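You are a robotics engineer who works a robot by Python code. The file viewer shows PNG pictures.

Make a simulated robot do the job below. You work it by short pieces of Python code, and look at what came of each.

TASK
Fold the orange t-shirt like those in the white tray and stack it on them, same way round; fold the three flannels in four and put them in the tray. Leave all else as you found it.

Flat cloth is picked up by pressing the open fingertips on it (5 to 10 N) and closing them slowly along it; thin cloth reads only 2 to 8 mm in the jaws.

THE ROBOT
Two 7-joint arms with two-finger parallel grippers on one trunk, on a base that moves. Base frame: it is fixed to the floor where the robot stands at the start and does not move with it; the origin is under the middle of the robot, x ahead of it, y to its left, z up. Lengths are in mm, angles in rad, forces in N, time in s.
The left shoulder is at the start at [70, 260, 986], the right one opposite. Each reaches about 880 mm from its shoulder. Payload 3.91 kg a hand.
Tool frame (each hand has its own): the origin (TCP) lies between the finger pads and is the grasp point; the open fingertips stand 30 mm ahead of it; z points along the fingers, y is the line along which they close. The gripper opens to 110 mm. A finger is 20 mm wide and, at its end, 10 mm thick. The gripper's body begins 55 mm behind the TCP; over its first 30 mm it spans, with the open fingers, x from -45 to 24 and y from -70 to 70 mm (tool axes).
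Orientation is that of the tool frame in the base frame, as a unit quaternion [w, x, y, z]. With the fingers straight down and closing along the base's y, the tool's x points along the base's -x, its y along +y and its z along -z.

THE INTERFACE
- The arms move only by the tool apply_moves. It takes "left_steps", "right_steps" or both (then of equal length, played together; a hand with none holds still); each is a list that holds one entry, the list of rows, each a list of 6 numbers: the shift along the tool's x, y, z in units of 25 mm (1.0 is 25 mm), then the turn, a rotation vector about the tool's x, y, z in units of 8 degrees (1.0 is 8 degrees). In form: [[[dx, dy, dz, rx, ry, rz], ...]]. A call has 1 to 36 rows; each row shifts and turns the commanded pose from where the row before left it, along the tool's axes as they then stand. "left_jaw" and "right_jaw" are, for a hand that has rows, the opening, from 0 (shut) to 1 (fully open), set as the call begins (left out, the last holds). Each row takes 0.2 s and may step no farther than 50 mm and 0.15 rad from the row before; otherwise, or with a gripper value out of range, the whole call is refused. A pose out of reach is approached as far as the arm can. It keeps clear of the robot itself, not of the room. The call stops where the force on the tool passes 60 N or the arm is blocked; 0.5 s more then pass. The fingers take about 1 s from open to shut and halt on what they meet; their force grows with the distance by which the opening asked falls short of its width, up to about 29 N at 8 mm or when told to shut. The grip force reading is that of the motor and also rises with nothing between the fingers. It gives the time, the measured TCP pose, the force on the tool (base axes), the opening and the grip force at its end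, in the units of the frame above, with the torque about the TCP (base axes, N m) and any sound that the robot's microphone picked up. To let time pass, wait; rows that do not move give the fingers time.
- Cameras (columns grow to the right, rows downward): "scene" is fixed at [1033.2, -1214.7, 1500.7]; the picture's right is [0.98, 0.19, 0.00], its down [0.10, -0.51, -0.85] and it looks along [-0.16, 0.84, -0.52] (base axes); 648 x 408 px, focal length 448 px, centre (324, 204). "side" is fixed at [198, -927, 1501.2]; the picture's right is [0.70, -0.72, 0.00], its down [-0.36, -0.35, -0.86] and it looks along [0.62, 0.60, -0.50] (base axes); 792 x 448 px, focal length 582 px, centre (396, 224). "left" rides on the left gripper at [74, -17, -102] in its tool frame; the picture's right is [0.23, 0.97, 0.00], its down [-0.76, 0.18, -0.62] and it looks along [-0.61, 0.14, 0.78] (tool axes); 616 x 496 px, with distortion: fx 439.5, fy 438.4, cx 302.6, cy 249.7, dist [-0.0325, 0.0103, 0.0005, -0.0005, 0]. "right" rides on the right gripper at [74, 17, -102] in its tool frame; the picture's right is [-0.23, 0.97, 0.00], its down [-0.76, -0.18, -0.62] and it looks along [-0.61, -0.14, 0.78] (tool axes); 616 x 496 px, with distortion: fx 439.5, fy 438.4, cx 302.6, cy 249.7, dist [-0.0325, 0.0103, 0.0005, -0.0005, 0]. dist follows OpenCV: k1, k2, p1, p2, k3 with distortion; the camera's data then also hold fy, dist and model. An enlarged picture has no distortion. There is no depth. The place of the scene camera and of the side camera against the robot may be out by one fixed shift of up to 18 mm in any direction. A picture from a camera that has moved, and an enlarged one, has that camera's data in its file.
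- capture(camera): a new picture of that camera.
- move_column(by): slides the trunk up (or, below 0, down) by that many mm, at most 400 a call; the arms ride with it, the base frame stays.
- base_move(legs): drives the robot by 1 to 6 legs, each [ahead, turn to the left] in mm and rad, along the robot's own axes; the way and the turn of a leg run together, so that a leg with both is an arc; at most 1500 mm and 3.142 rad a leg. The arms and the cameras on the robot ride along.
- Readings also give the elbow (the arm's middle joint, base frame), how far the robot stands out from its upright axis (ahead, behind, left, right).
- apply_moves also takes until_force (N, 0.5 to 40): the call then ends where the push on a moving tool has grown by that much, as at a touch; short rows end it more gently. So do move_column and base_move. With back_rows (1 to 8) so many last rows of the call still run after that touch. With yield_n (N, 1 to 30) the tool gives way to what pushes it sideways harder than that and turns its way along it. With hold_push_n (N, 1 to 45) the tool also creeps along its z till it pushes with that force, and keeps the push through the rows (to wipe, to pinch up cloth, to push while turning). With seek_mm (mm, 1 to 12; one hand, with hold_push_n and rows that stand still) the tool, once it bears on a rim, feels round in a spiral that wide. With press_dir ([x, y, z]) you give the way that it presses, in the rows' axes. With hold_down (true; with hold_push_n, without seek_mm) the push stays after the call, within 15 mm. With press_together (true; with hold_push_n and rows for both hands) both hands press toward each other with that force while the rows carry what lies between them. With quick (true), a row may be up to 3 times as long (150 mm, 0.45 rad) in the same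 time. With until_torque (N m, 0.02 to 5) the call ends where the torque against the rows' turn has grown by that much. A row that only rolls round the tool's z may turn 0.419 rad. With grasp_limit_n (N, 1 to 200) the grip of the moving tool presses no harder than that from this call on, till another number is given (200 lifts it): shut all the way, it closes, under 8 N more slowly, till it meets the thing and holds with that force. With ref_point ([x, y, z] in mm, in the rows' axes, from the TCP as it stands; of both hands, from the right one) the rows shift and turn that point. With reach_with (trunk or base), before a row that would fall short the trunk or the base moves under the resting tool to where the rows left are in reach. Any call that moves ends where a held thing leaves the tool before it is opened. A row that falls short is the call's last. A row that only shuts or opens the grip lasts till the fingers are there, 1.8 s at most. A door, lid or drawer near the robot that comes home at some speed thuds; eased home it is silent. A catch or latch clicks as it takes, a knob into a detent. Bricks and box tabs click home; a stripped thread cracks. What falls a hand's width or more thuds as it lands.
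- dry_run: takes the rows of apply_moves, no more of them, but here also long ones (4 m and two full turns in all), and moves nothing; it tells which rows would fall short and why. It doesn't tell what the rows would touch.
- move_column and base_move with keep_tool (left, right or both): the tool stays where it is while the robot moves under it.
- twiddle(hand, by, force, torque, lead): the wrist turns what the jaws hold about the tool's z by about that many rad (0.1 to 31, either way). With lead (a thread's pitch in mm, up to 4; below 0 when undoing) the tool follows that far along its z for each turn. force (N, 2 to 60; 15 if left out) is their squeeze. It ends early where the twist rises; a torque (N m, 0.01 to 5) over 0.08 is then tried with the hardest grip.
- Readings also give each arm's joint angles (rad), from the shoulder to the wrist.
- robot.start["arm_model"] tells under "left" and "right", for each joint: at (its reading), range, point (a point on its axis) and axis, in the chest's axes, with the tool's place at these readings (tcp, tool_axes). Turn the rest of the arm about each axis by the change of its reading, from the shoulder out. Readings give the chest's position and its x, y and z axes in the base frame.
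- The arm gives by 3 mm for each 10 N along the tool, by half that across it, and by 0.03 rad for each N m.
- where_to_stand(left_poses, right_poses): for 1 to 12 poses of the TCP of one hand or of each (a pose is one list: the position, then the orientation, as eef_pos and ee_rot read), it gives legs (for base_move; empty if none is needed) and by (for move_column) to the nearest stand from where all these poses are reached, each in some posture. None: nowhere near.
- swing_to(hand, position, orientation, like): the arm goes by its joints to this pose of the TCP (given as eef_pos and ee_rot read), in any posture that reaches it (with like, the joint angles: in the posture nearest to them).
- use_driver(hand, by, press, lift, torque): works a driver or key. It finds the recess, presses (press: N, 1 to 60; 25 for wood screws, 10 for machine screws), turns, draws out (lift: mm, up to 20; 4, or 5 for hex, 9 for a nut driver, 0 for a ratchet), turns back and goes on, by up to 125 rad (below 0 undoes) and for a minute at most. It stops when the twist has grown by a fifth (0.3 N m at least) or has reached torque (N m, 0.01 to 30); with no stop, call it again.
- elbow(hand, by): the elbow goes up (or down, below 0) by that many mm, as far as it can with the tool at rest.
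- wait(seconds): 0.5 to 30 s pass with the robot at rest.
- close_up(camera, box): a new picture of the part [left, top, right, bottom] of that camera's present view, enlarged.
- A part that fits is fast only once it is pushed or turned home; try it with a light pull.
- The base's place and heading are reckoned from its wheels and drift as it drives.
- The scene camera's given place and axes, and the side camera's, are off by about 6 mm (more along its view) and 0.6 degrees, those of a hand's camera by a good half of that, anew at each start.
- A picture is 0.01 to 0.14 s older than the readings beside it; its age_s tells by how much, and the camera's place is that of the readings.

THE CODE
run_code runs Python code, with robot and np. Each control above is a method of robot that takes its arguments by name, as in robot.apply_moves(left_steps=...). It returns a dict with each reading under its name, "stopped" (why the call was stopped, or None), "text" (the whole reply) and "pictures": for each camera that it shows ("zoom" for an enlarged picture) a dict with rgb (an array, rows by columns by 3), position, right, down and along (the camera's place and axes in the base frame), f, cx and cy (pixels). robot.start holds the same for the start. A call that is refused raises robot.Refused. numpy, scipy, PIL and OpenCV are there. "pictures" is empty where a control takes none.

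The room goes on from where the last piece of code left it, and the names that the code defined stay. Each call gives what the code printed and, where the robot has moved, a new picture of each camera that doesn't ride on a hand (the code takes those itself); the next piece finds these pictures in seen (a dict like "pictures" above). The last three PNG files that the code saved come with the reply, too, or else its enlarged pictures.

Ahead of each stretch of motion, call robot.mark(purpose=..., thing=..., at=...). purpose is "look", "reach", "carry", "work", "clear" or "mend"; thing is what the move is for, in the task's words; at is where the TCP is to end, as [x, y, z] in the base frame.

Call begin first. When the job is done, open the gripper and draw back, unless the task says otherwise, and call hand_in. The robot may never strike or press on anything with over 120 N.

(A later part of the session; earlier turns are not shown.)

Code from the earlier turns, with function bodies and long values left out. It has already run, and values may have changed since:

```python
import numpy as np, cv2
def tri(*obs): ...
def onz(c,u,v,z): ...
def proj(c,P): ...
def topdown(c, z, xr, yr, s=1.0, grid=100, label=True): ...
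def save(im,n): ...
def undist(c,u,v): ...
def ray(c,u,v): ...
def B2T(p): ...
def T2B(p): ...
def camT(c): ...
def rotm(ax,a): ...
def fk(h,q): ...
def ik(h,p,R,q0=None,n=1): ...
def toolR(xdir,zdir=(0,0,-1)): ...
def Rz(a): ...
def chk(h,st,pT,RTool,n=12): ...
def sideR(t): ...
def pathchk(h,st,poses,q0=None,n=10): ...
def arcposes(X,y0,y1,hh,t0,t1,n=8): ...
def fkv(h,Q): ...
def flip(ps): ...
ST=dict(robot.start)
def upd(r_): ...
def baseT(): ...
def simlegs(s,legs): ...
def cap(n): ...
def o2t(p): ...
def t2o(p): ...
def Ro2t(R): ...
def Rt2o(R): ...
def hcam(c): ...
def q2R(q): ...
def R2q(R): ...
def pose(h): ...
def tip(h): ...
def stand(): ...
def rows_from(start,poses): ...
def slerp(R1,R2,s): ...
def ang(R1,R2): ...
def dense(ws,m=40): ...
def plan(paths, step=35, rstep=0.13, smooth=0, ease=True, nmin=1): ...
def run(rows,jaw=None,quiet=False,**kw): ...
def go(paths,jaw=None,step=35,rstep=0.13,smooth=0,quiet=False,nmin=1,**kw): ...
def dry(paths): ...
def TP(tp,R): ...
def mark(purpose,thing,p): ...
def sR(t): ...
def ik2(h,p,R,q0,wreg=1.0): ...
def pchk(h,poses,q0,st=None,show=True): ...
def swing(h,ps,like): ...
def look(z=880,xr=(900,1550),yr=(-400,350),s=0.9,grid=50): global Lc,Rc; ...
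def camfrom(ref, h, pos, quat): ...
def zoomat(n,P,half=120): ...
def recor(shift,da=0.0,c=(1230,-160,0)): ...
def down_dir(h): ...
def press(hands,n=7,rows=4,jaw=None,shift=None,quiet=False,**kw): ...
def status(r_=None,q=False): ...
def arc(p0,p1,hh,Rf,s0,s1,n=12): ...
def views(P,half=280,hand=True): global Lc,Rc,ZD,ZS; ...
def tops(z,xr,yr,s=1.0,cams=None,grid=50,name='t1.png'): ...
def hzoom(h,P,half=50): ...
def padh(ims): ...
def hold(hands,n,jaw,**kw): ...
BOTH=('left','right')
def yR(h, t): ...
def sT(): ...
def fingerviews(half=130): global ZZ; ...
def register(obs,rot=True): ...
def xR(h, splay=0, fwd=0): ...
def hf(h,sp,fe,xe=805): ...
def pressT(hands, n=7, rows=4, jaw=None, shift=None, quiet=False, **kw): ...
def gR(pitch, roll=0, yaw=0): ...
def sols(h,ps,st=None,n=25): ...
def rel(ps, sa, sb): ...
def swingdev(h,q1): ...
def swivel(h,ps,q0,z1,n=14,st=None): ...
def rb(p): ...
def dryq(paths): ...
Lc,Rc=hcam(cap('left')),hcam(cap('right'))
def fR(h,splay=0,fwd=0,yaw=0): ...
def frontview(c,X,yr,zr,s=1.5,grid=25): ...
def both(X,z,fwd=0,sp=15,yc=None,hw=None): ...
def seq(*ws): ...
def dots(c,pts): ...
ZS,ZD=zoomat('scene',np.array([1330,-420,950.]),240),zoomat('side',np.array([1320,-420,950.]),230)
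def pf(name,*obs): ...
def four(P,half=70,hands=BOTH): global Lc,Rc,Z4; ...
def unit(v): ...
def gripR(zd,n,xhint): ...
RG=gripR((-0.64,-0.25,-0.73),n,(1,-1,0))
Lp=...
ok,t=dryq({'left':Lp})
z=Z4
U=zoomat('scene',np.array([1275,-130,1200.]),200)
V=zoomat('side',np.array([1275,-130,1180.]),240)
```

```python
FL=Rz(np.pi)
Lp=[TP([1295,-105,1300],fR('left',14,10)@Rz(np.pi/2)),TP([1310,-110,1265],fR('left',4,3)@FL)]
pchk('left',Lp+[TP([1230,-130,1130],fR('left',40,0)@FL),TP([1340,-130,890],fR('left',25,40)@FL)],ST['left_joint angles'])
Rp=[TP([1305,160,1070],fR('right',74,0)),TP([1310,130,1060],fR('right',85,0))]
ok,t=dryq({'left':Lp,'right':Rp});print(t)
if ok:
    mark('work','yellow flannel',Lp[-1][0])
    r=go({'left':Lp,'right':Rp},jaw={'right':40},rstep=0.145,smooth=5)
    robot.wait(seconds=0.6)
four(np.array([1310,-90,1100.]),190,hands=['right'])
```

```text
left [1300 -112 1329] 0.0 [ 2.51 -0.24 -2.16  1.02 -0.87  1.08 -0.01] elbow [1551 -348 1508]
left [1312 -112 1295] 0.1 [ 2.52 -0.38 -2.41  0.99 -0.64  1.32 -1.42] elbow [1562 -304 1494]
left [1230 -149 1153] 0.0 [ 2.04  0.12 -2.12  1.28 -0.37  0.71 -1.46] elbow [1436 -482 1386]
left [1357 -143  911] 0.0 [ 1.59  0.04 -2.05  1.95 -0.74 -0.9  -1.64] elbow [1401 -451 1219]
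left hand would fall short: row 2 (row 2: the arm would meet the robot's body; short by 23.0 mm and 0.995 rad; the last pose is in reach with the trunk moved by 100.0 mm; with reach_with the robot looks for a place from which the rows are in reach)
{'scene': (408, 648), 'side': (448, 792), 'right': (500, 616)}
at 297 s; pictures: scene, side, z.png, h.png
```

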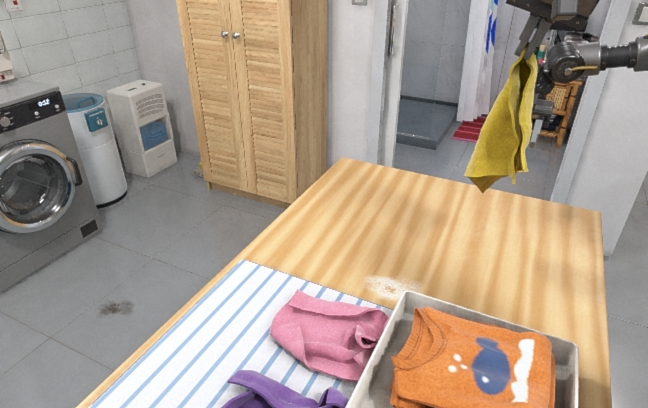

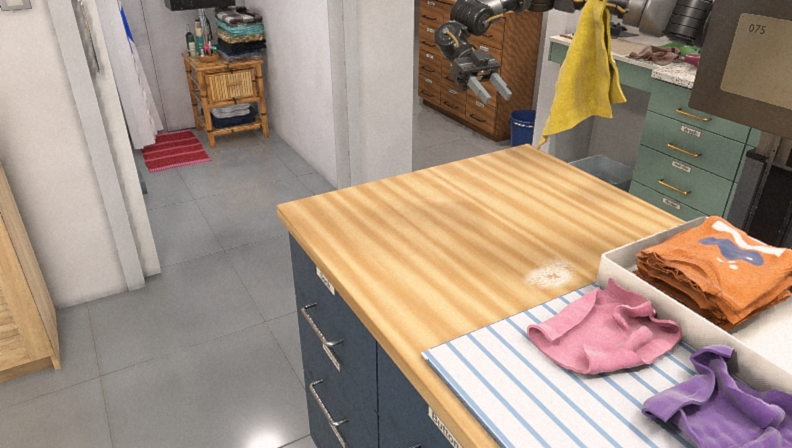

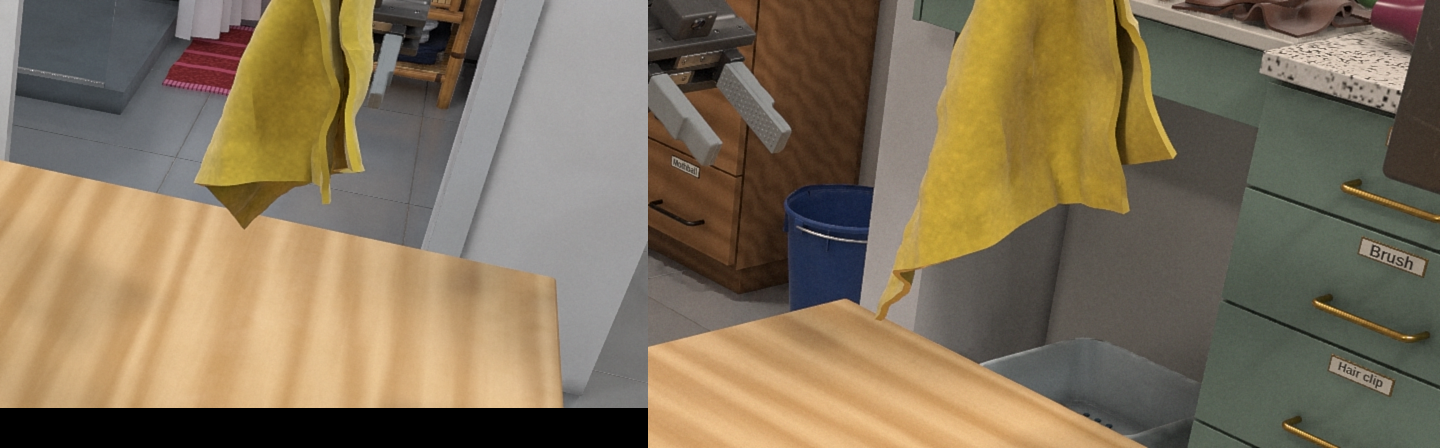

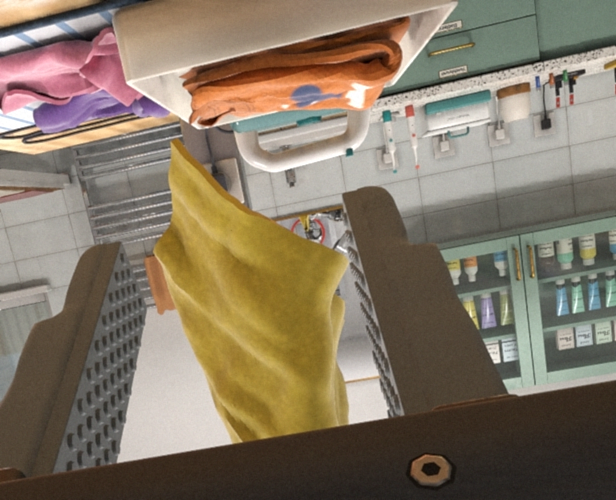

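```python
for Y,Z,sp in((-150,1240,6),(-170,1240,5),(-190,1240,5),(-170,1225,10)):
    Lp=[TP([1295,(Y-98)/2-10,1280],fR('left',16,10)@Rz(np.pi/2)),TP([1305,Y,Z],fR('left',sp,3)@FL)]
    print(Y,Z,sp,dryq({'left':Lp}));pchk('left',Lp,ST['left_joint angles'])
```

```text
-150 1240 6 (True, 'every row is in reach')
left [1300 -142 1308] 0.0 [ 2.45 -0.1  -2.03  1.19 -0.95  0.9  -0.04] elbow [1532 -398 1507]
left [1307 -153 1270] 0.0 [ 2.44 -0.24 -2.19  1.1  -1.03  1.09 -1.7 ] elbow [1533 -351 1492]
-170 1240 5 (True, 'every row is in reach')
left [1300 -152 1308] 0.0 [ 2.45 -0.07 -2.01  1.21 -0.98  0.88 -0.06] elbow [1530 -408 1507]
left [1307 -173 1270] 0.0 [ 2.45 -0.2  -2.19  1.15 -1.04  1.07 -1.72] elbow [1533 -364 1498]
-190 1240 5 (True, 'every row is in reach')
left [1300 -162 1308] 0.0 [ 2.44 -0.05 -2.    1.23 -1.    0.87 -0.08] elbow [1528 -418 1508]
left [1307 -193 1270] 0.0 [ 2.46 -0.15 -2.18  1.21 -1.05  1.04 -1.73] elbow [1532 -384 1503]
-170 1225 10 (True, 'every row is in reach')
left [1300 -152 1308] 0.0 [ 2.45 -0.07 -2.01  1.21 -0.98  0.88 -0.06] elbow [1530 -408 1507]
left [1307 -175 1255] 0.0 [ 2.4  -0.09 -2.1   1.26 -0.98  0.94 -1.63] elbow [1516 -403 1494]
at 297 s; pictures: scene, side
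```

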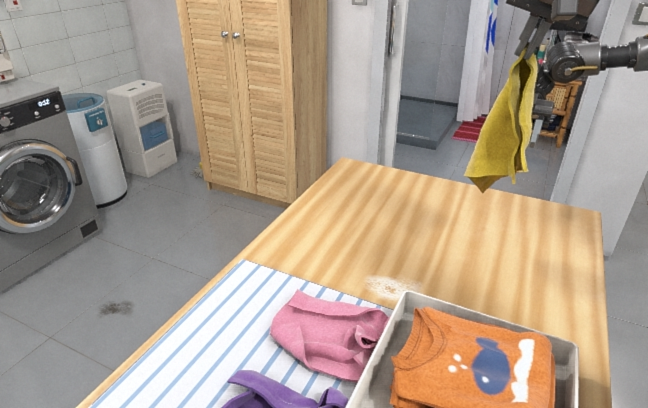

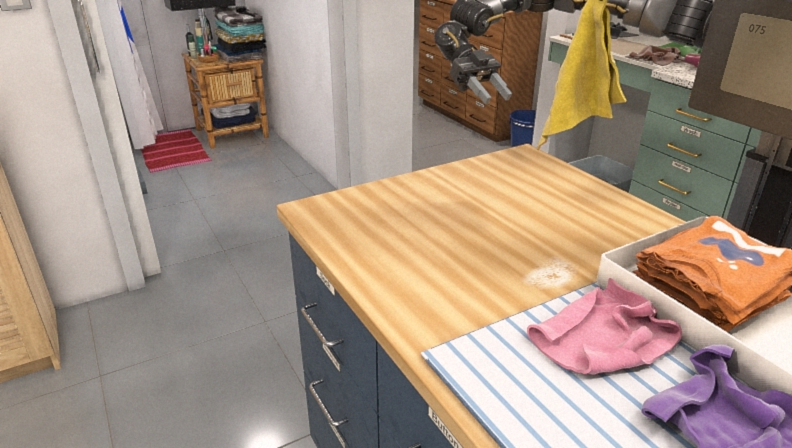

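```python
Lp=[TP([1295,-135,1285],fR('left',16,10)@Rz(np.pi/2)),TP([1305,-160,1245],fR('left',5,3)@FL)]
Rp=[TP([1303,120,1065],fR('right',74,0)),TP([1305,60,1050],fR('right',85,0))]
ok,t=dryq({'left':Lp,'right':Rp});print(t)
if ok:
    mark('work','yellow flannel',Lp[-1][0])
    r=go({'left':Lp,'right':Rp},jaw={'right':40},rstep=0.145,smooth=5)
    robot.wait(seconds=1.0)
four(np.array([1305,-150,1090.]),220,hands=['right'])
```

```text
every row is in reach
l tip [1305.8 -160.  1245.3] F [-0.1 -0.3 -0.6] w 3.6 gf 28.6 q [2.5, -0.2, -2.4, 1.2, -0.6, 1.2, -1.4]
r tip [1305.8   59.8 1049.3] F [-0.2  0.1  0.2] w 40.3 gf 0.0 q [1.3, 1.1, -1.7, 1.5, -0.1, 1.1, 1.2]
t 302.5 stopped None
{'scene': (408, 648), 'side': (448, 792), 'right': (500, 616)}
at 304 s; pictures: scene, side, z.png, h.png
```

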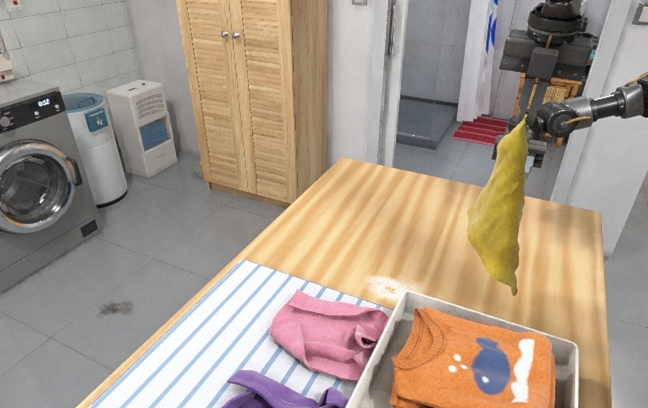

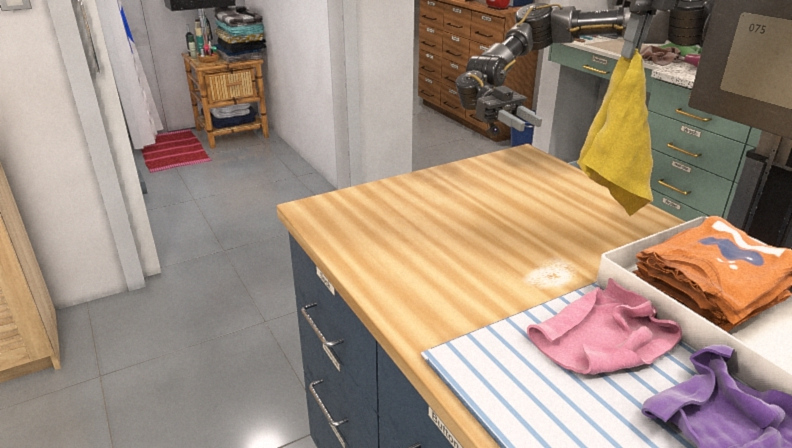

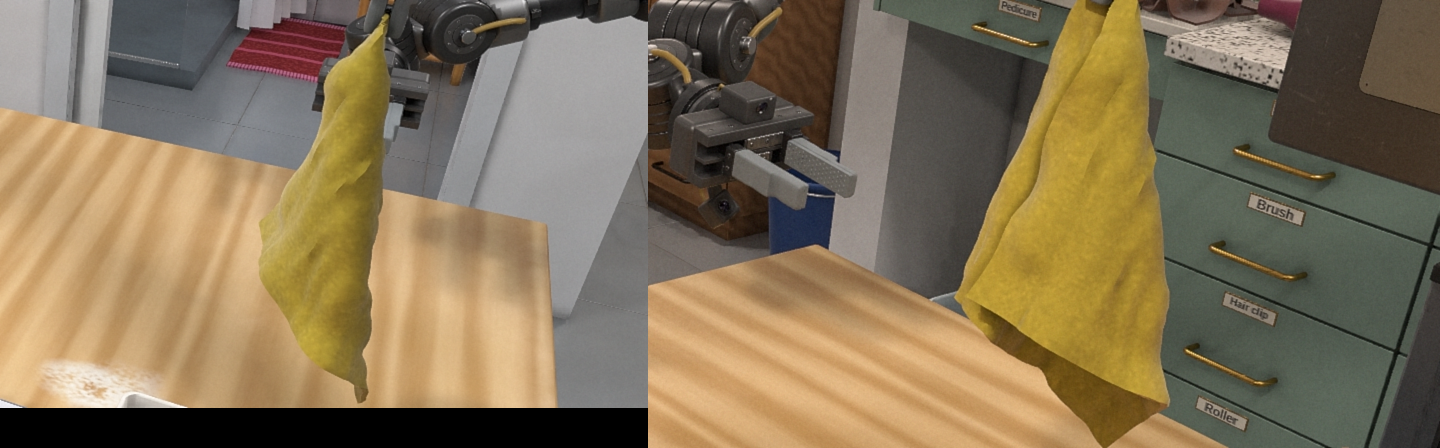

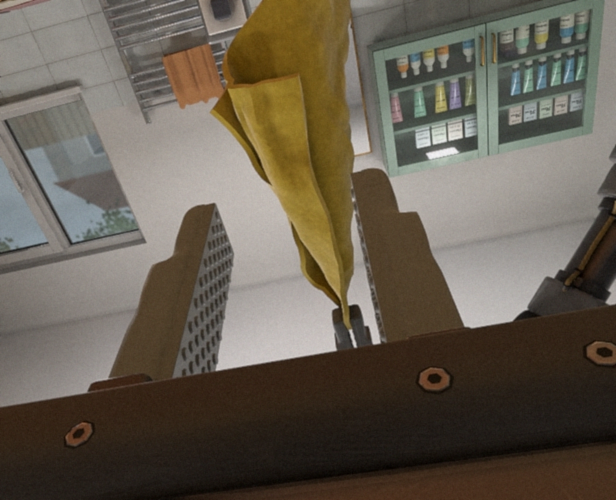

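```python
four(np.array([1270,-100,1055.]),85,hands=['right'])
Z4['left']=hzoom('left',np.array([1275,-105,1060.]),90)
save(padh([Z4['left']['rgb'],Z4['right']['rgb']]),'h.png')
```

```text
{'scene': (408, 648), 'side': (448, 792), 'right': (500, 616)}
at 306 s; pictures: z.png, h.png
```

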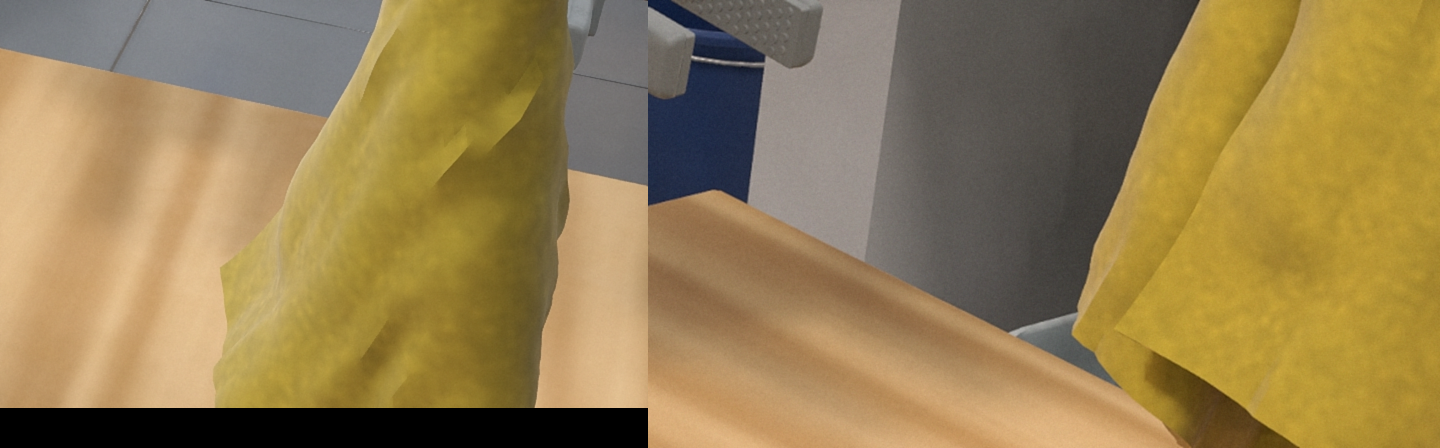

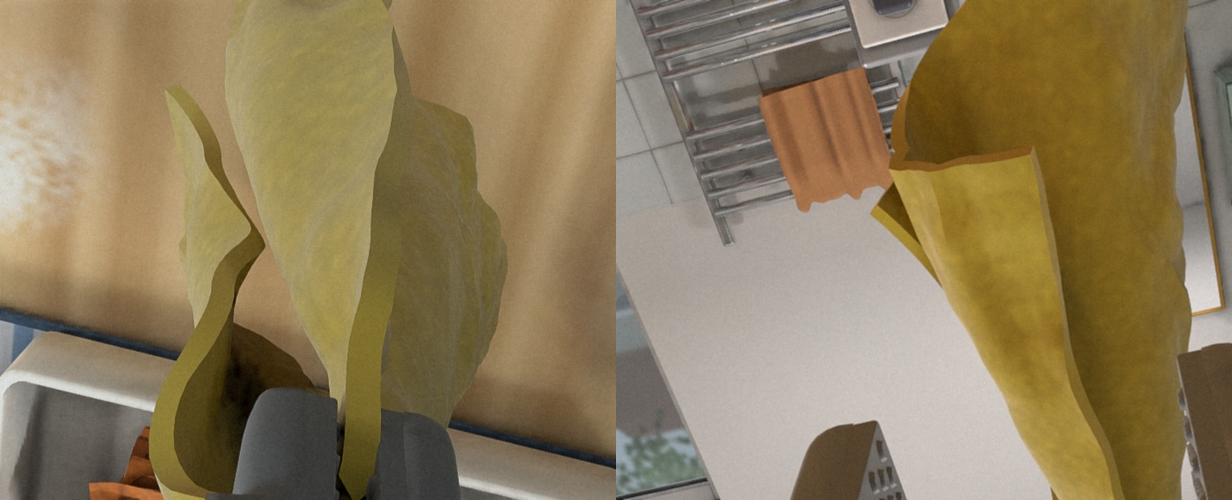

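```python
A=hzoom('left',np.array([1285,-75,1045.]),80);B=hzoom('right',np.array([1285,-75,1045.]),70)
im=A['rgb'].copy()
o,d=ray(Z4['right'],418,147)
for s in range(200,340,10):
    q=o+d*s;u,v=proj(A,q);cv2.circle(im,(int(u),int(v)),3,(255,0,0),-1);print(q.round(0),np.round([u,v]))
save(padh([im,B['rgb']]),'h.png')
pf('B',(Z4['right'],871-616,213),(Z4['left'],166,90),(Z4['scene'],220,266),(Z4['side'],1115-648,327))
```

```text
[1.31e+03 1.00e+00 1.02e+03] [ 530. -627.]
[1310.   -8. 1022.] [ 512. -562.]
[1309.  -18. 1023.] [ 494. -499.]
[1309.  -28. 1025.] [ 476. -438.]
[1308.  -38. 1026.] [ 459. -379.]
[1307.  -48. 1028.] [ 443. -321.]
[1307.  -58. 1030.] [ 427. -265.]
[1306.  -67. 1031.] [ 411. -211.]
[1305.  -77. 1033.] [ 396. -158.]
[1305.  -87. 1034.] [ 381. -106.]
[1304.  -97. 1036.] [366. -56.]
[1303. -107. 1037.] [352.  -7.]
[1303. -117. 1039.] [339.  41.]
[1302. -127. 1041.] [325.  87.]
B [1246. -146. 1051.] [2.6, 4.1, 1.3, 2.9]
at 306 s; pictures: h.png
```

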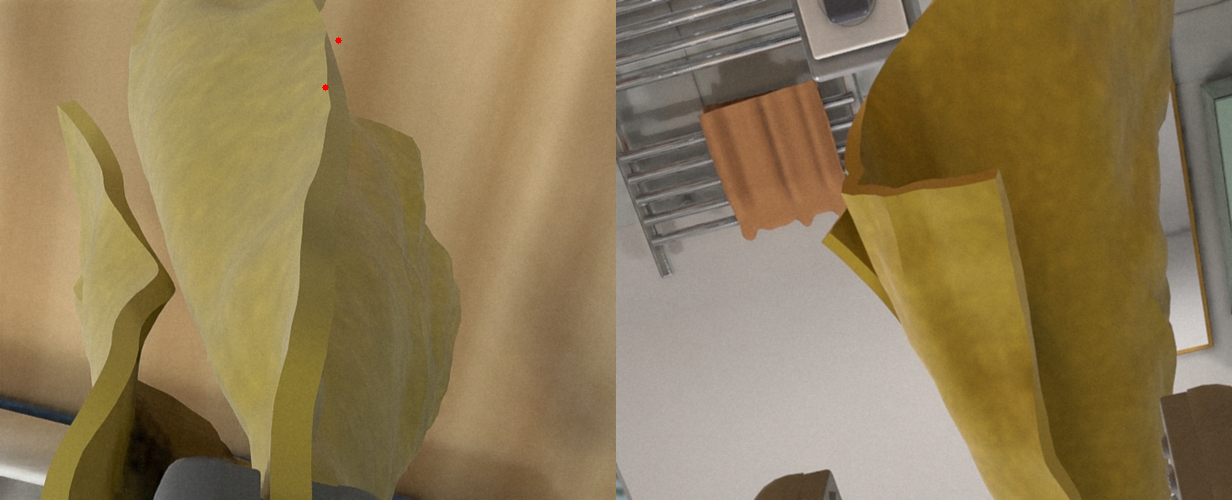

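```python
pf('bend',(B,846-616,192),(Z4['side'],1073-648,335))
pf('D',(B,999-616,171),(A,322,8))
# edge DA higher up
for uv in((1015-616,280),(1035-616,400),(1060-616,480)):
    o,d=ray(B,*uv);print(uv,[(np.round(o+d*s).astype(int).tolist(),np.round(proj(A,o+d*s)).astype(int).tolist()) for s in(325,340,355,370)])
for yaw in(-45,-55,-65):
    RD=fR('right',90,0,yaw);print(yaw,RD[:,2].round(2))
    D=np.array([1284,-110,1052.])
    ps=[TP(D-70*RD[:,2],RD),TP(D,RD),TP([1290,-20,1090],fR('right',55,0,yaw/2)),TP([1300,100,1150],fR('right',10,0))]
    pchk('right',ps,ST['right_joint angles']);print(dryq({'right':ps}))
```

```text
bend [1263. -123. 1035.] [1.5, 1.5]
D [1300. -112. 1038.] [2.4, 2.4]
(399, 280) [([1300, -116, 1065], [327, 43]), ([1299, -131, 1068], [305, 117]), ([1298, -146, 1072], [284, 188]), ([1297, -160, 1075], [264, 258])]
(419, 400) [([1298, -108, 1093], [331, 3]), ([1297, -122, 1098], [307, 84]), ([1296, -136, 1103], [284, 163]), ([1295, -151, 1108], [261, 240])]
(444, 480) [([1301, -101, 1113], [355, -36]), ([1300, -114, 1119], [329, 51]), ([1299, -128, 1125], [305, 137]), ([1298, -142, 1131], [280, 221])]
-45 [-0.71 -0.71 -0.  ]
right [1355  -39 1052] 0.0 [ 0.97  1.06 -1.64  2.31  0.51 -0.32  0.92] elbow [1602  372 1106]
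right [1305  -89 1052] 0.0 [ 1.1   0.87 -1.71  2.16  0.51 -0.39  1.  ] elbow [1541  327 1104]
right [1299    3 1107] 0.0 [ 1.78  1.03 -1.76  1.99 -0.56  0.24  1.52] elbow [1560  366 1269]
right [1300  105 1180] 0.0 [ 2.37  0.6  -2.29  1.59 -1.19  0.74  0.94] elbow [1535  250 1449]
(True, 'every row is in reach')
-55 [-0.82 -0.57 -0.  ]
right [1366  -53 1052] 0.0 [ 0.58  0.91 -1.24  2.41  0.53 -0.58  0.62] elbow [1629  338 1020]
right [1309  -93 1052] 0.0 [ 0.77  0.78 -1.33  2.23  0.49 -0.61  0.74] elbow [1569  300 1024]
right [1301    2 1107] 0.0 [ 1.51  1.04 -1.36  2.04 -0.77  0.11  1.55] elbow [1559  368 1222]
right [1300  105 1180] 0.0 [ 2.37  0.6  -2.29  1.59 -1.19  0.74  0.94] elbow [1535  250 1448]
(True, 'every row is in reach')
-65 [-0.91 -0.42 -0.  ]
right [1375  -68 1052] 0.0 [ 0.14  0.51 -0.72  2.47  0.38 -0.77  0.22] elbow [1705  224  895]
right [1311  -97 1052] 0.0 [ 0.34  0.45 -0.78  2.27  0.35 -0.76  0.33] elbow [1641  204  906]
right [1303    1 1107] 0.0 [ 1.23  0.98 -0.92  2.08 -1.02 -0.03  1.6 ] elbow [1551  357 1169]
right [1300  105 1180] 0.0 [ 2.37  0.6  -2.28  1.59 -1.19  0.74  0.94] elbow [1535  250 1448]
(True, 'every row is in reach')
at 306 s; pictures: scene, side
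```

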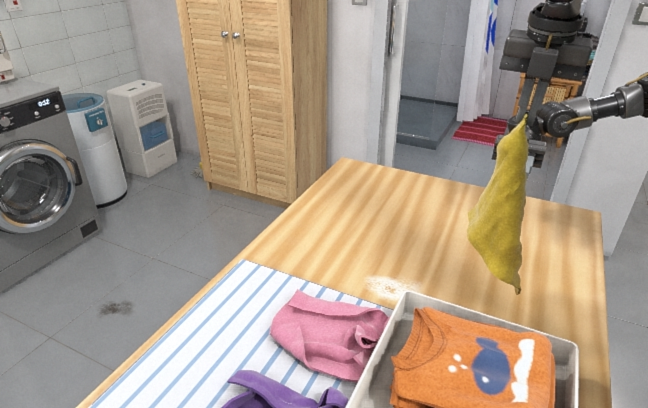

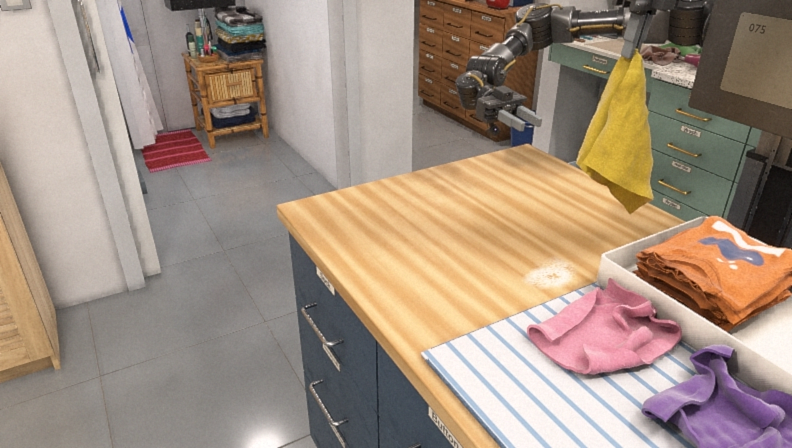

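```python
RD=fR('right',90,0,-48);D=np.array([1281,-117,1051.])
ps=[TP([1325,-10,1050],fR('right',88,0,-30)),TP(D-58*RD[:,2],RD)]
mark('reach','yellow flannel second corner',TP(D,RD)[0])
r=go({'right':ps},jaw=40,step=30,smooth=6)
def aim(h,P,R,w,half=60,extra=()):
    global Lc,Rc
    Lc,Rc=hcam(cap('left')),hcam(cap('right'))
    c=hzoom(h,P,half);im=c['rgb'].copy()
    for s in(1,-1):
        for sx in(1,-1):
            u,v=proj(c,P+s*w/2*R[:,1]+sx*10*R[:,0]);cv2.circle(im,(int(u),int(v)),4,(255,0,0),-1)
    for e in extra:
        u,v=proj(c,np.array(e,float));cv2.circle(im,(int(u),int(v)),4,(0,0,255),-1)
    return c,im
B2,im=aim('right',D,RD,40,70,[(1300,-112,1038)])
A2=hzoom('left',np.array([1285,-100,1045.]),80)
save(padh([A2['rgb'],im]),'h.png')
```

```text
l tip [1306.  -160.  1245.2] F [-0.  -0.3 -0.3] w 3.6 gf 29.1 q [2.5, -0.2, -2.4, 1.2, -0.5, 1.2, -1.4]
r tip [1324.3  -77.4 1052.6] F [-0.   0.1  0.2] w 40.3 gf 0.2 q [0.9, 1.0, -1.6, 2.3, 0.5, -0.4, 0.9]
t 308.1 stopped None
at 308 s; pictures: scene, side, h.png
```

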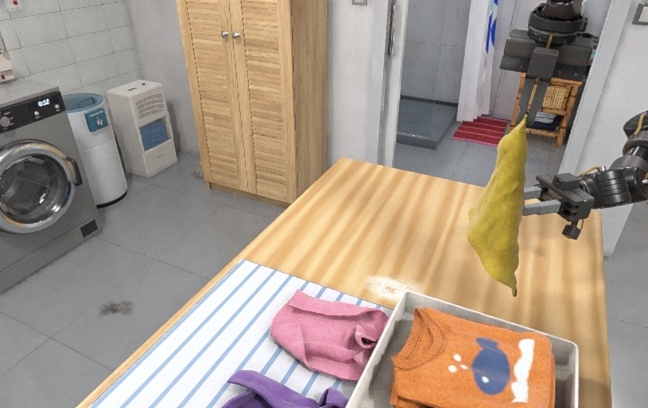

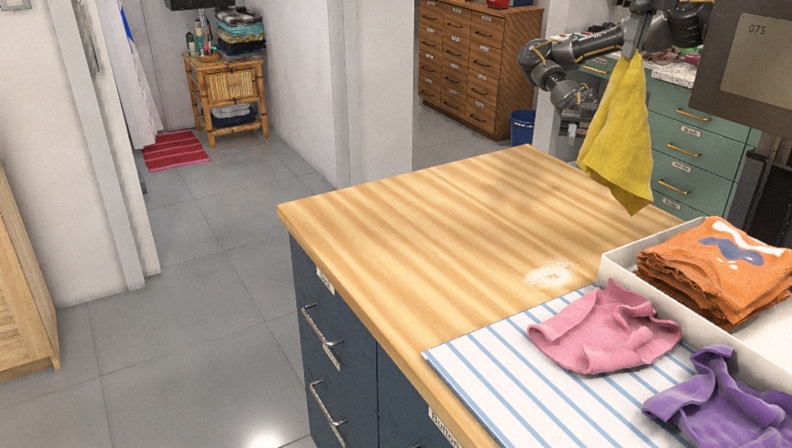

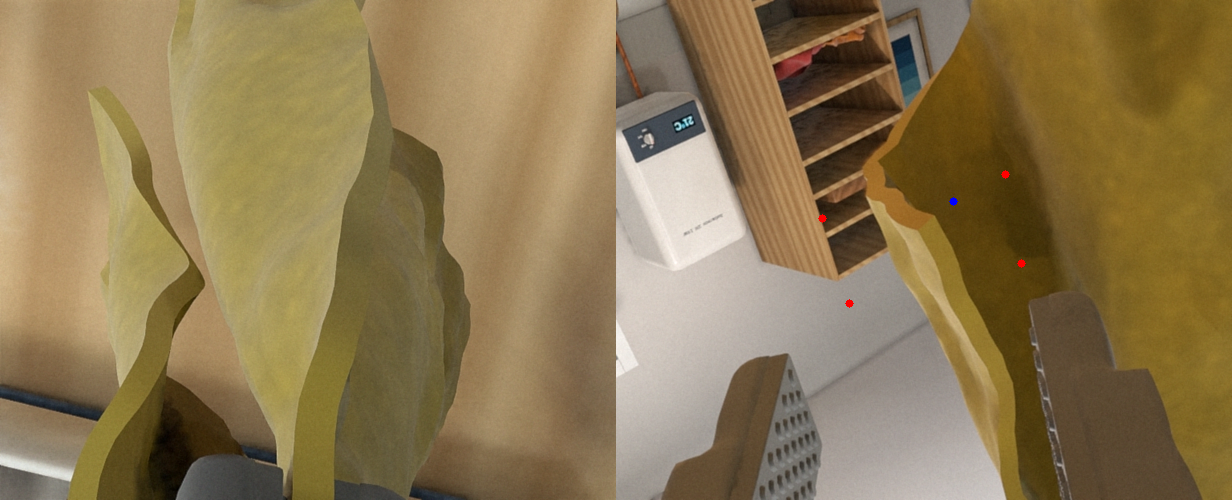

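```python
Dc=pf('D',(B,383,171),(B2,310,222))
D=Dc+21*unit([-0.9,-0.42,0])+[0,0,12];print(D)
if np.linalg.norm(Dc-[1300,-112,1038])<15:
    r=go({'right':[TP(D,RD)]},step=20,quiet=True)
    r=hold(['right'],4,0)
views(np.array([1300,-130,1100.]),260)
```

```text
D [1303. -102. 1037.] [0.3, 0.3]
[1283.89859717 -110.96033613 1049.24150096]
l tip [1305.9 -160.2 1245.1] F [-0.3 -0.2 -0.3] w 3.6 gf 28.7 q [2.5, -0.2, -2.4, 1.2, -0.5, 1.2, -1.4]
r tip [1283.6 -111.3 1048.6] F [0.  0.2 0.4] w 3.0 gf 28.8 q [1.0, 0.9, -1.6, 2.2, 0.5, -0.5, 0.9]
t 311.9 stopped None | left_mean force: [-0.32, -0.21, -0.31] / right_mean force: [0.11, 0.13, 0.4]
at 312 s; pictures: scene, side, z.png, h.png
```

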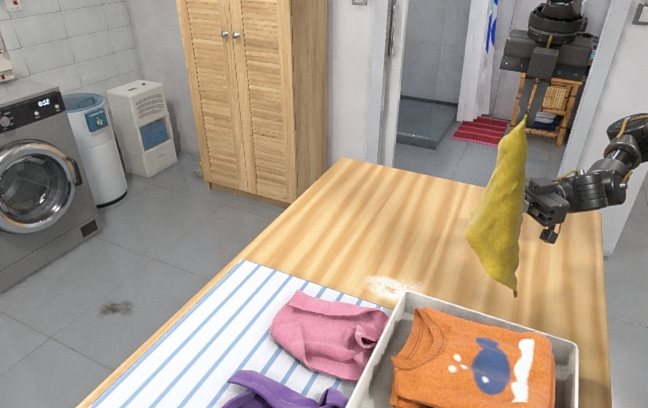

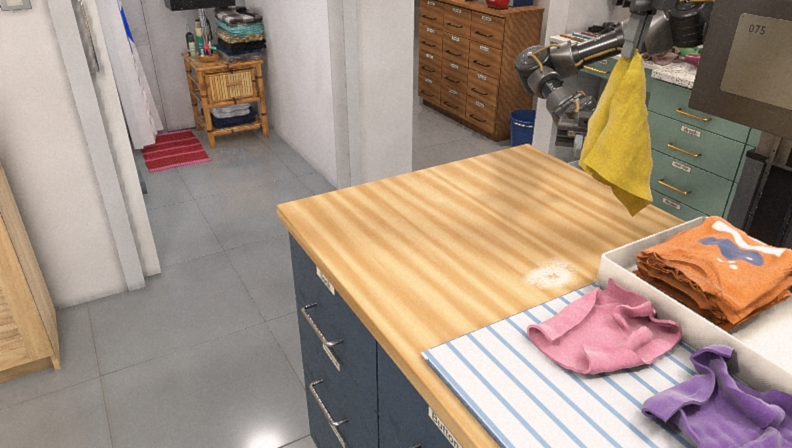

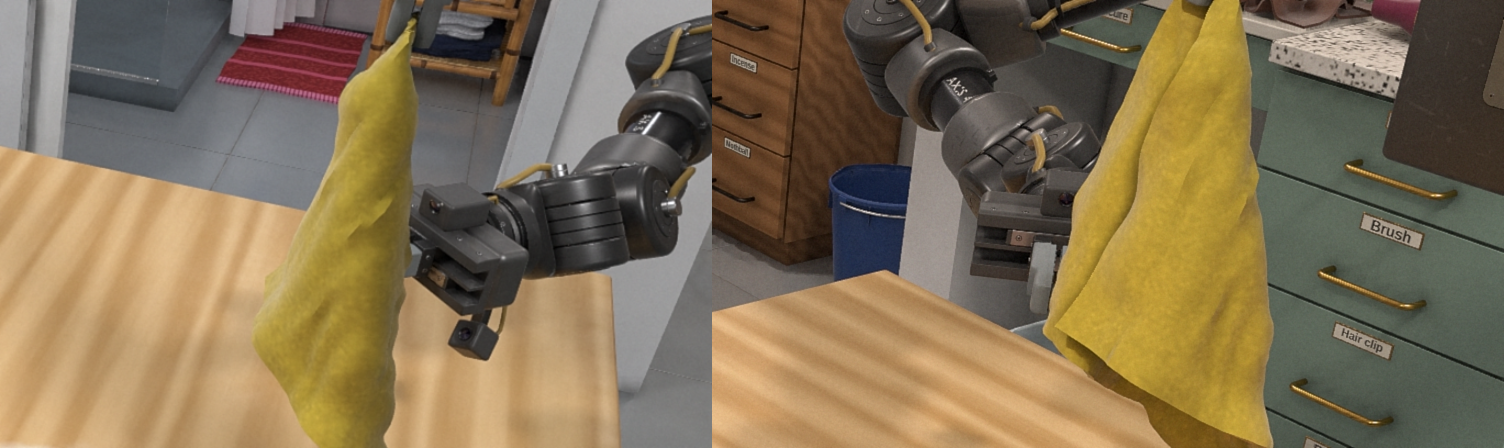

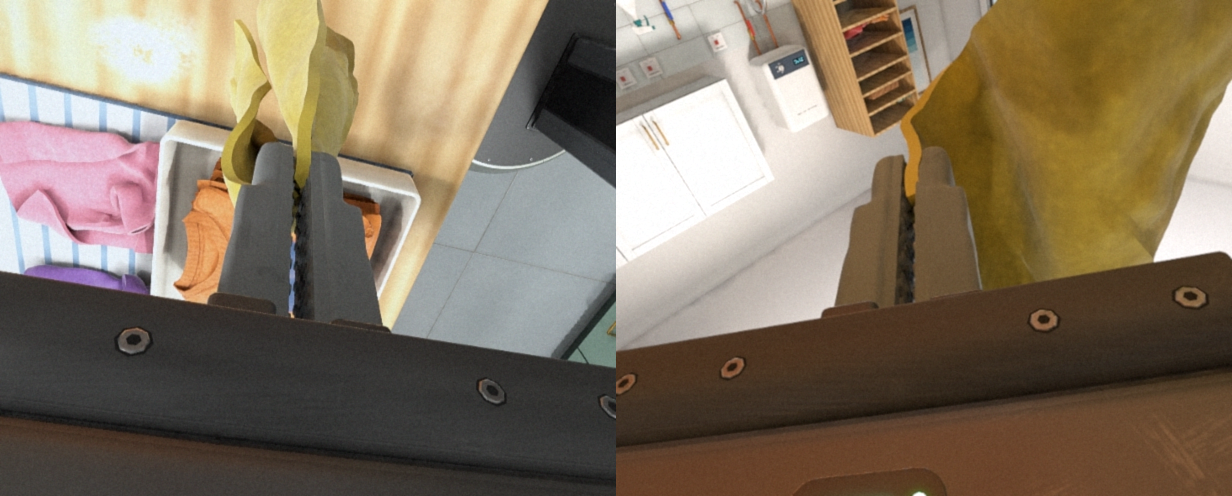

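```python
def arcw(th,Lt,d,yawdir,RL_,RR_):
    u=np.array([np.sin(np.radians(th))*np.sin(np.radians(yawdir)),np.sin(np.radians(th))*np.cos(np.radians(yawdir)),-np.cos(np.radians(th))])
    return {'left':TP(Lt,RL_),'right':TP(np.array(Lt)+d*u,RR_)}
ws=[arcw(38,[1305,-152,1232],198,-8,fR('left',14,3)@FL,fR('right',65,0,-28)),
    arcw(65,[1315,-138,1200],198,-3,fR('left',27,2)@FL,fR('right',35,0,-12)),
    arcw(90,[1330,-122,1150],201,0,fR('left',40,0)@FL,fR('right',10,0,0))]
ok,t=dryq(seq(*ws));print(t)
if ok:
    mark('work','yellow flannel',ws[-1]['right'][0])
    r=go(seq(*ws),step=25,rstep=0.11,smooth=6)
views(np.array([1330,-20,1050.]),280)
```

```text
every row is in reach
l tip [1330.8 -121.7 1151.3] F [1.1 1.4 0.3] w 3.6 gf 29.8 q [2.2, 0.2, -2.1, 1.7, -0.3, 0.5, -1.2]
r tip [1330.6   79.1 1150.8] F [ 0.2 -1.4 -0.4] w 2.6 gf 29.1 q [2.3, 0.7, -2.1, 1.7, -1.3, 0.7, 1.1]
t 315.6 stopped None
at 316 s; pictures: scene, side, z.png, h.png
```

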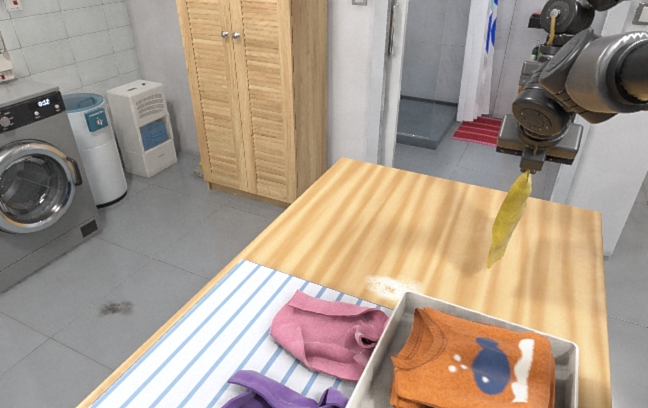

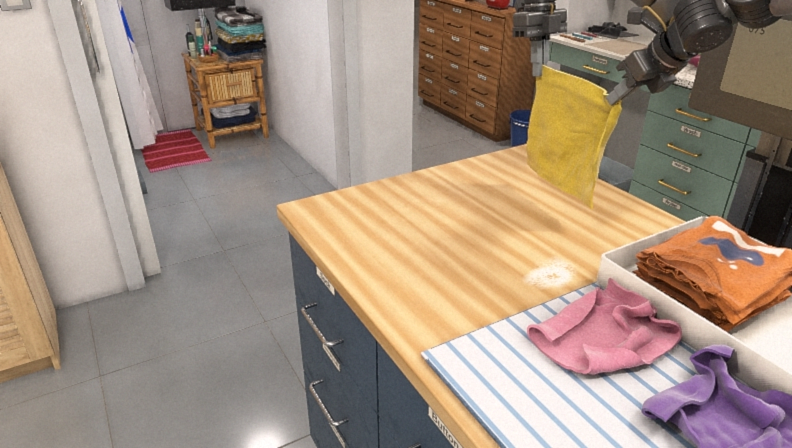

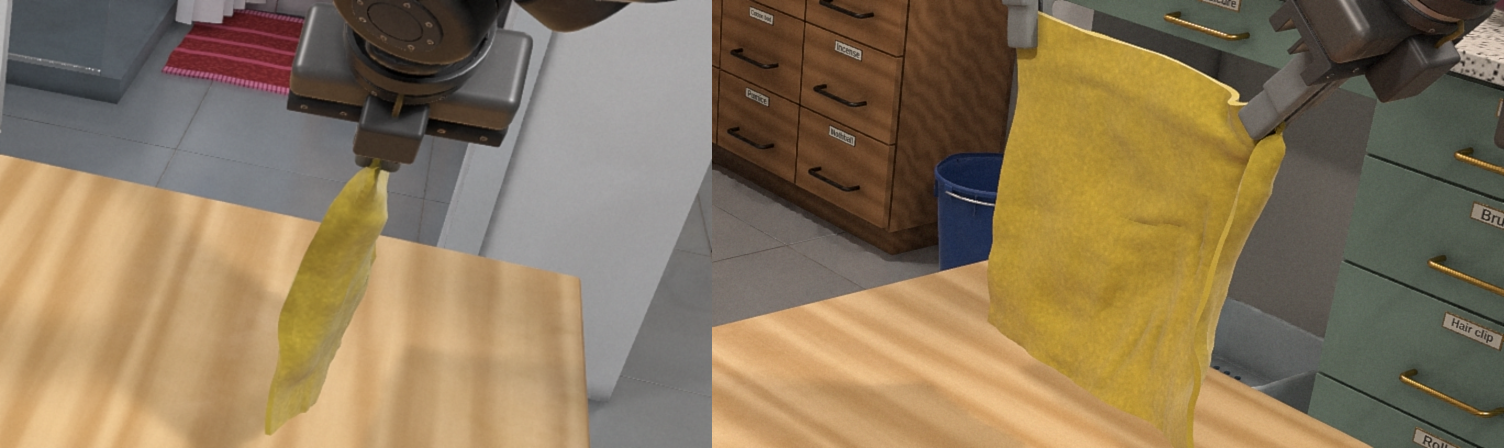

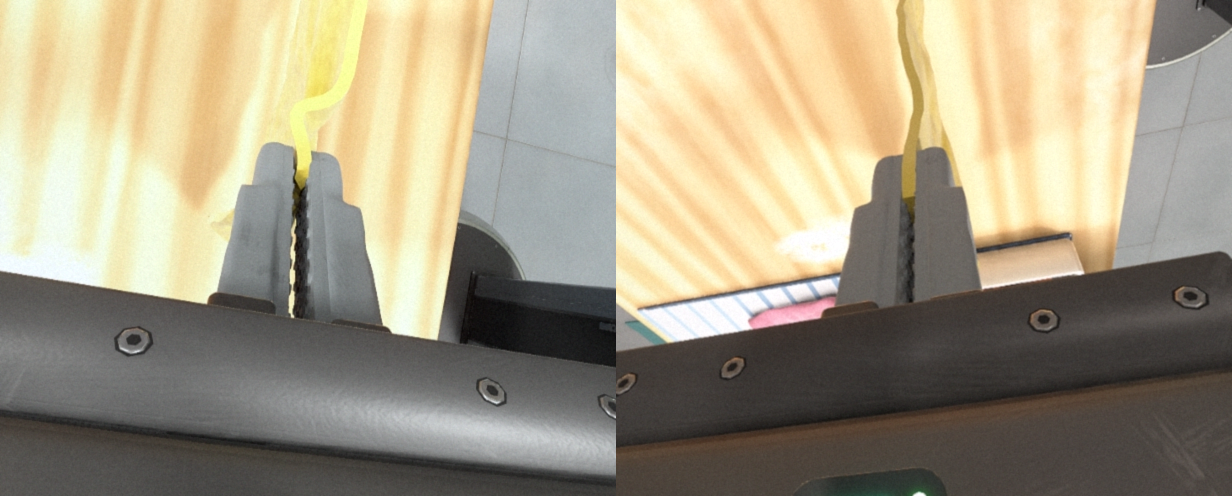

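```python
views(np.array([1330,-20,1010.]),280,hand=False)
def hw2(X,z,fwd,spL,spR,yl=-122,yr=78):
    return {'left':TP([X,yl,z],fR('left',spL,fwd)@FL),'right':TP([X,yr,z],fR('right',spR,fwd))}
ws=[hw2(1330,1105,0,40,10),hw2(1290,1070,-5,40,10),hw2(1190,1000,-10,40,12),hw2(1260,990,10,38,10),hw2(1320,940,30,32,10),hw2(1340,895,38,25,8)]
print(dryq(seq(*ws)))
def lowest(h,ps):
    p,R=ps;pts=[p+R@[x,y,z] for x in(-45,24) for y in(-70,70) for z in(-55,-85)]+[p+R@[x,y,-102] for x in (55,95) for y in(-40,40)]
    pts=np.array(pts);i=pts[:,2].argmin();return pts[i].round(0),pts[:,1].min().round(0)
for w in ws[-2:]:
    for h in BOTH: print(h,lowest(h,w[h]))
```

```text
(True, 'every row is in reach')
left (array([1405., -205.,  947.]), np.float64(-221.0))
right (array([1420.,  116.,  974.]), np.float64(48.0))
left (array([1431., -199.,  898.]), np.float64(-211.0))
right (array([1445.,  114.,  916.]), np.float64(45.0))
at 318 s; pictures: scene, side, z.png
```

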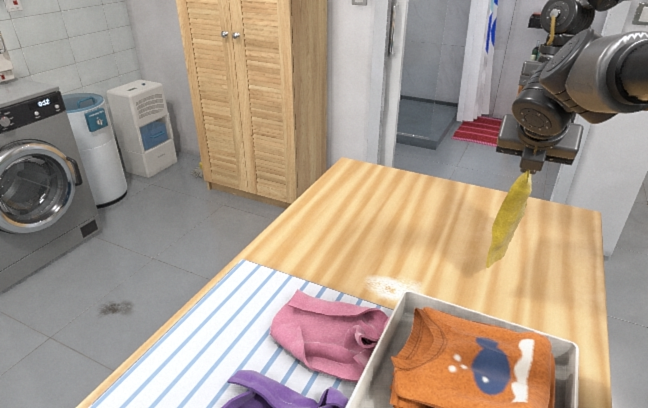

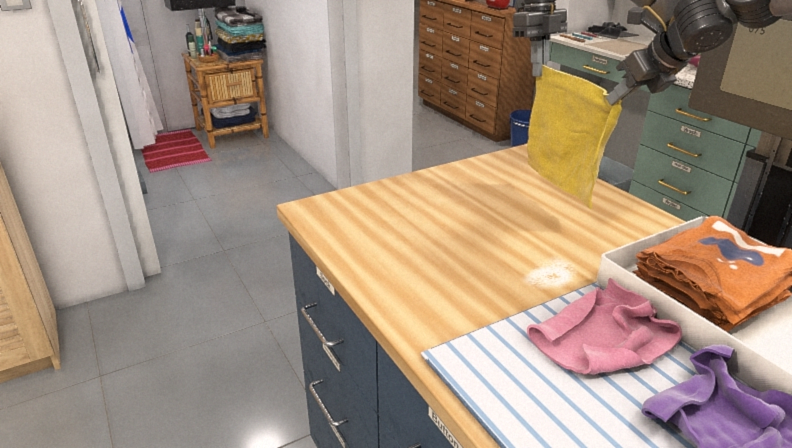

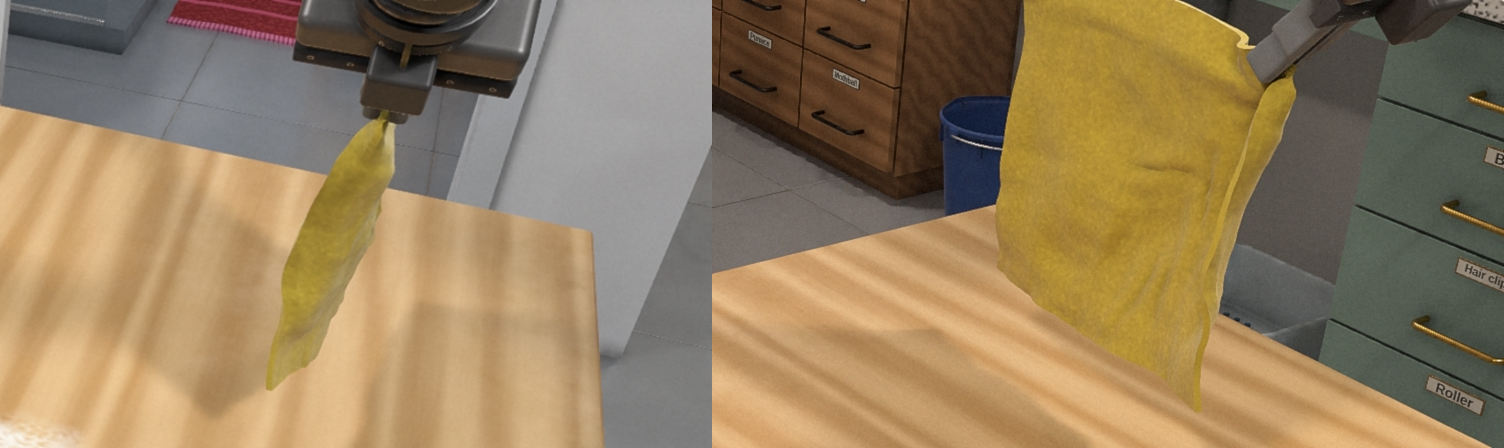

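```python
k=648/712
pf('BL',(ZS,270*k,389*k),(ZD,1199-712,411))
print('BR on X=1330',[ (o+d*(1330-o[0])/d[0]).round(0) for o,d in [ray(ZD,998-712,268)]])
pf('curl mid',(ZS,284*k,275*k),(ZD,1222-712,215))
A=zoomat('scene',np.array([1315,-100,1030.]),190);B=zoomat('side',np.array([1320,-100,1030.]),230)
save(padh([A['rgb'],B['rgb']]),'z.png')
```

```text
BL [1303. -143.  935.] [2.8, 2.8]
BR on X=1330 [array([1330.,   78.,  939.])]
curl mid [1295. -149. 1054.] [16.3, 16.3]
at 318 s; pictures: z.png
```

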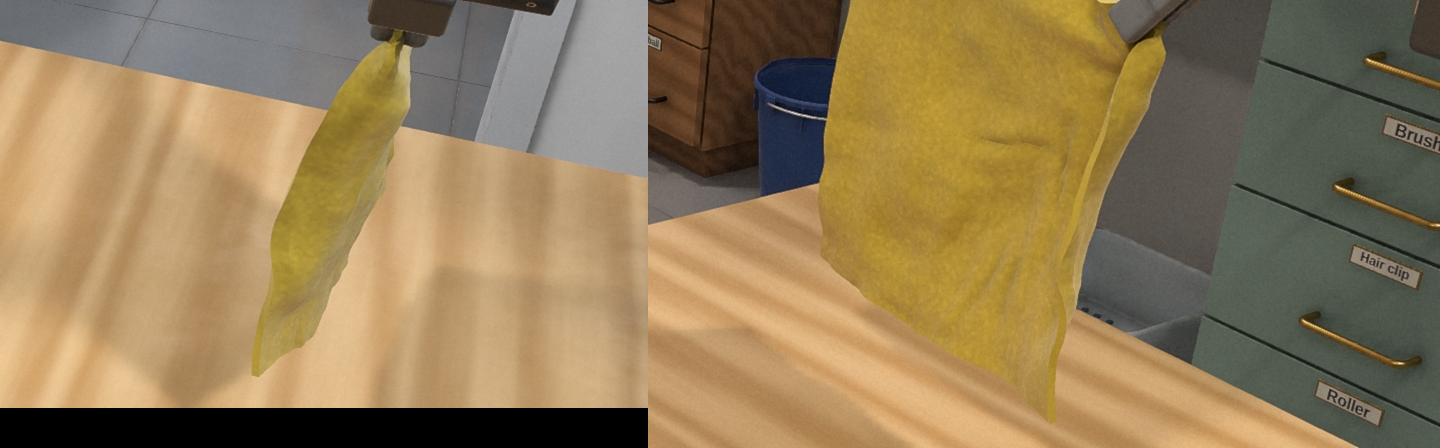

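```python
ws=[hw2(1345,1110,0,52,10,-120,78),hw2(1310,1075,-4,54,10,-120,78),hw2(1262,1035,-8,54,11,-120,78)]
ok,t=dryq(seq(*ws));print(t)
if ok: r=go(seq(*ws),step=20,rstep=0.1,smooth=6)
views(np.array([1300,-30,950.]),240,hand=False)
```

```text
every row is in reach
l tip [1262.2 -120.1 1034. ] F [1.3 0.1 0.6] w 3.6 gf 29.0 q [1.8, 0.2, -2.1, 1.4, -0.1, 0.6, -1.4]
r tip [1261.3   78.3 1034.2] F [-0.3  0.   0.1] w 2.6 gf 28.9 q [2.0, 0.5, -2.2, 1.3, -1.2, 0.7, 0.8]
t 320.0 stopped None
at 320 s; pictures: scene, side, z.png
```

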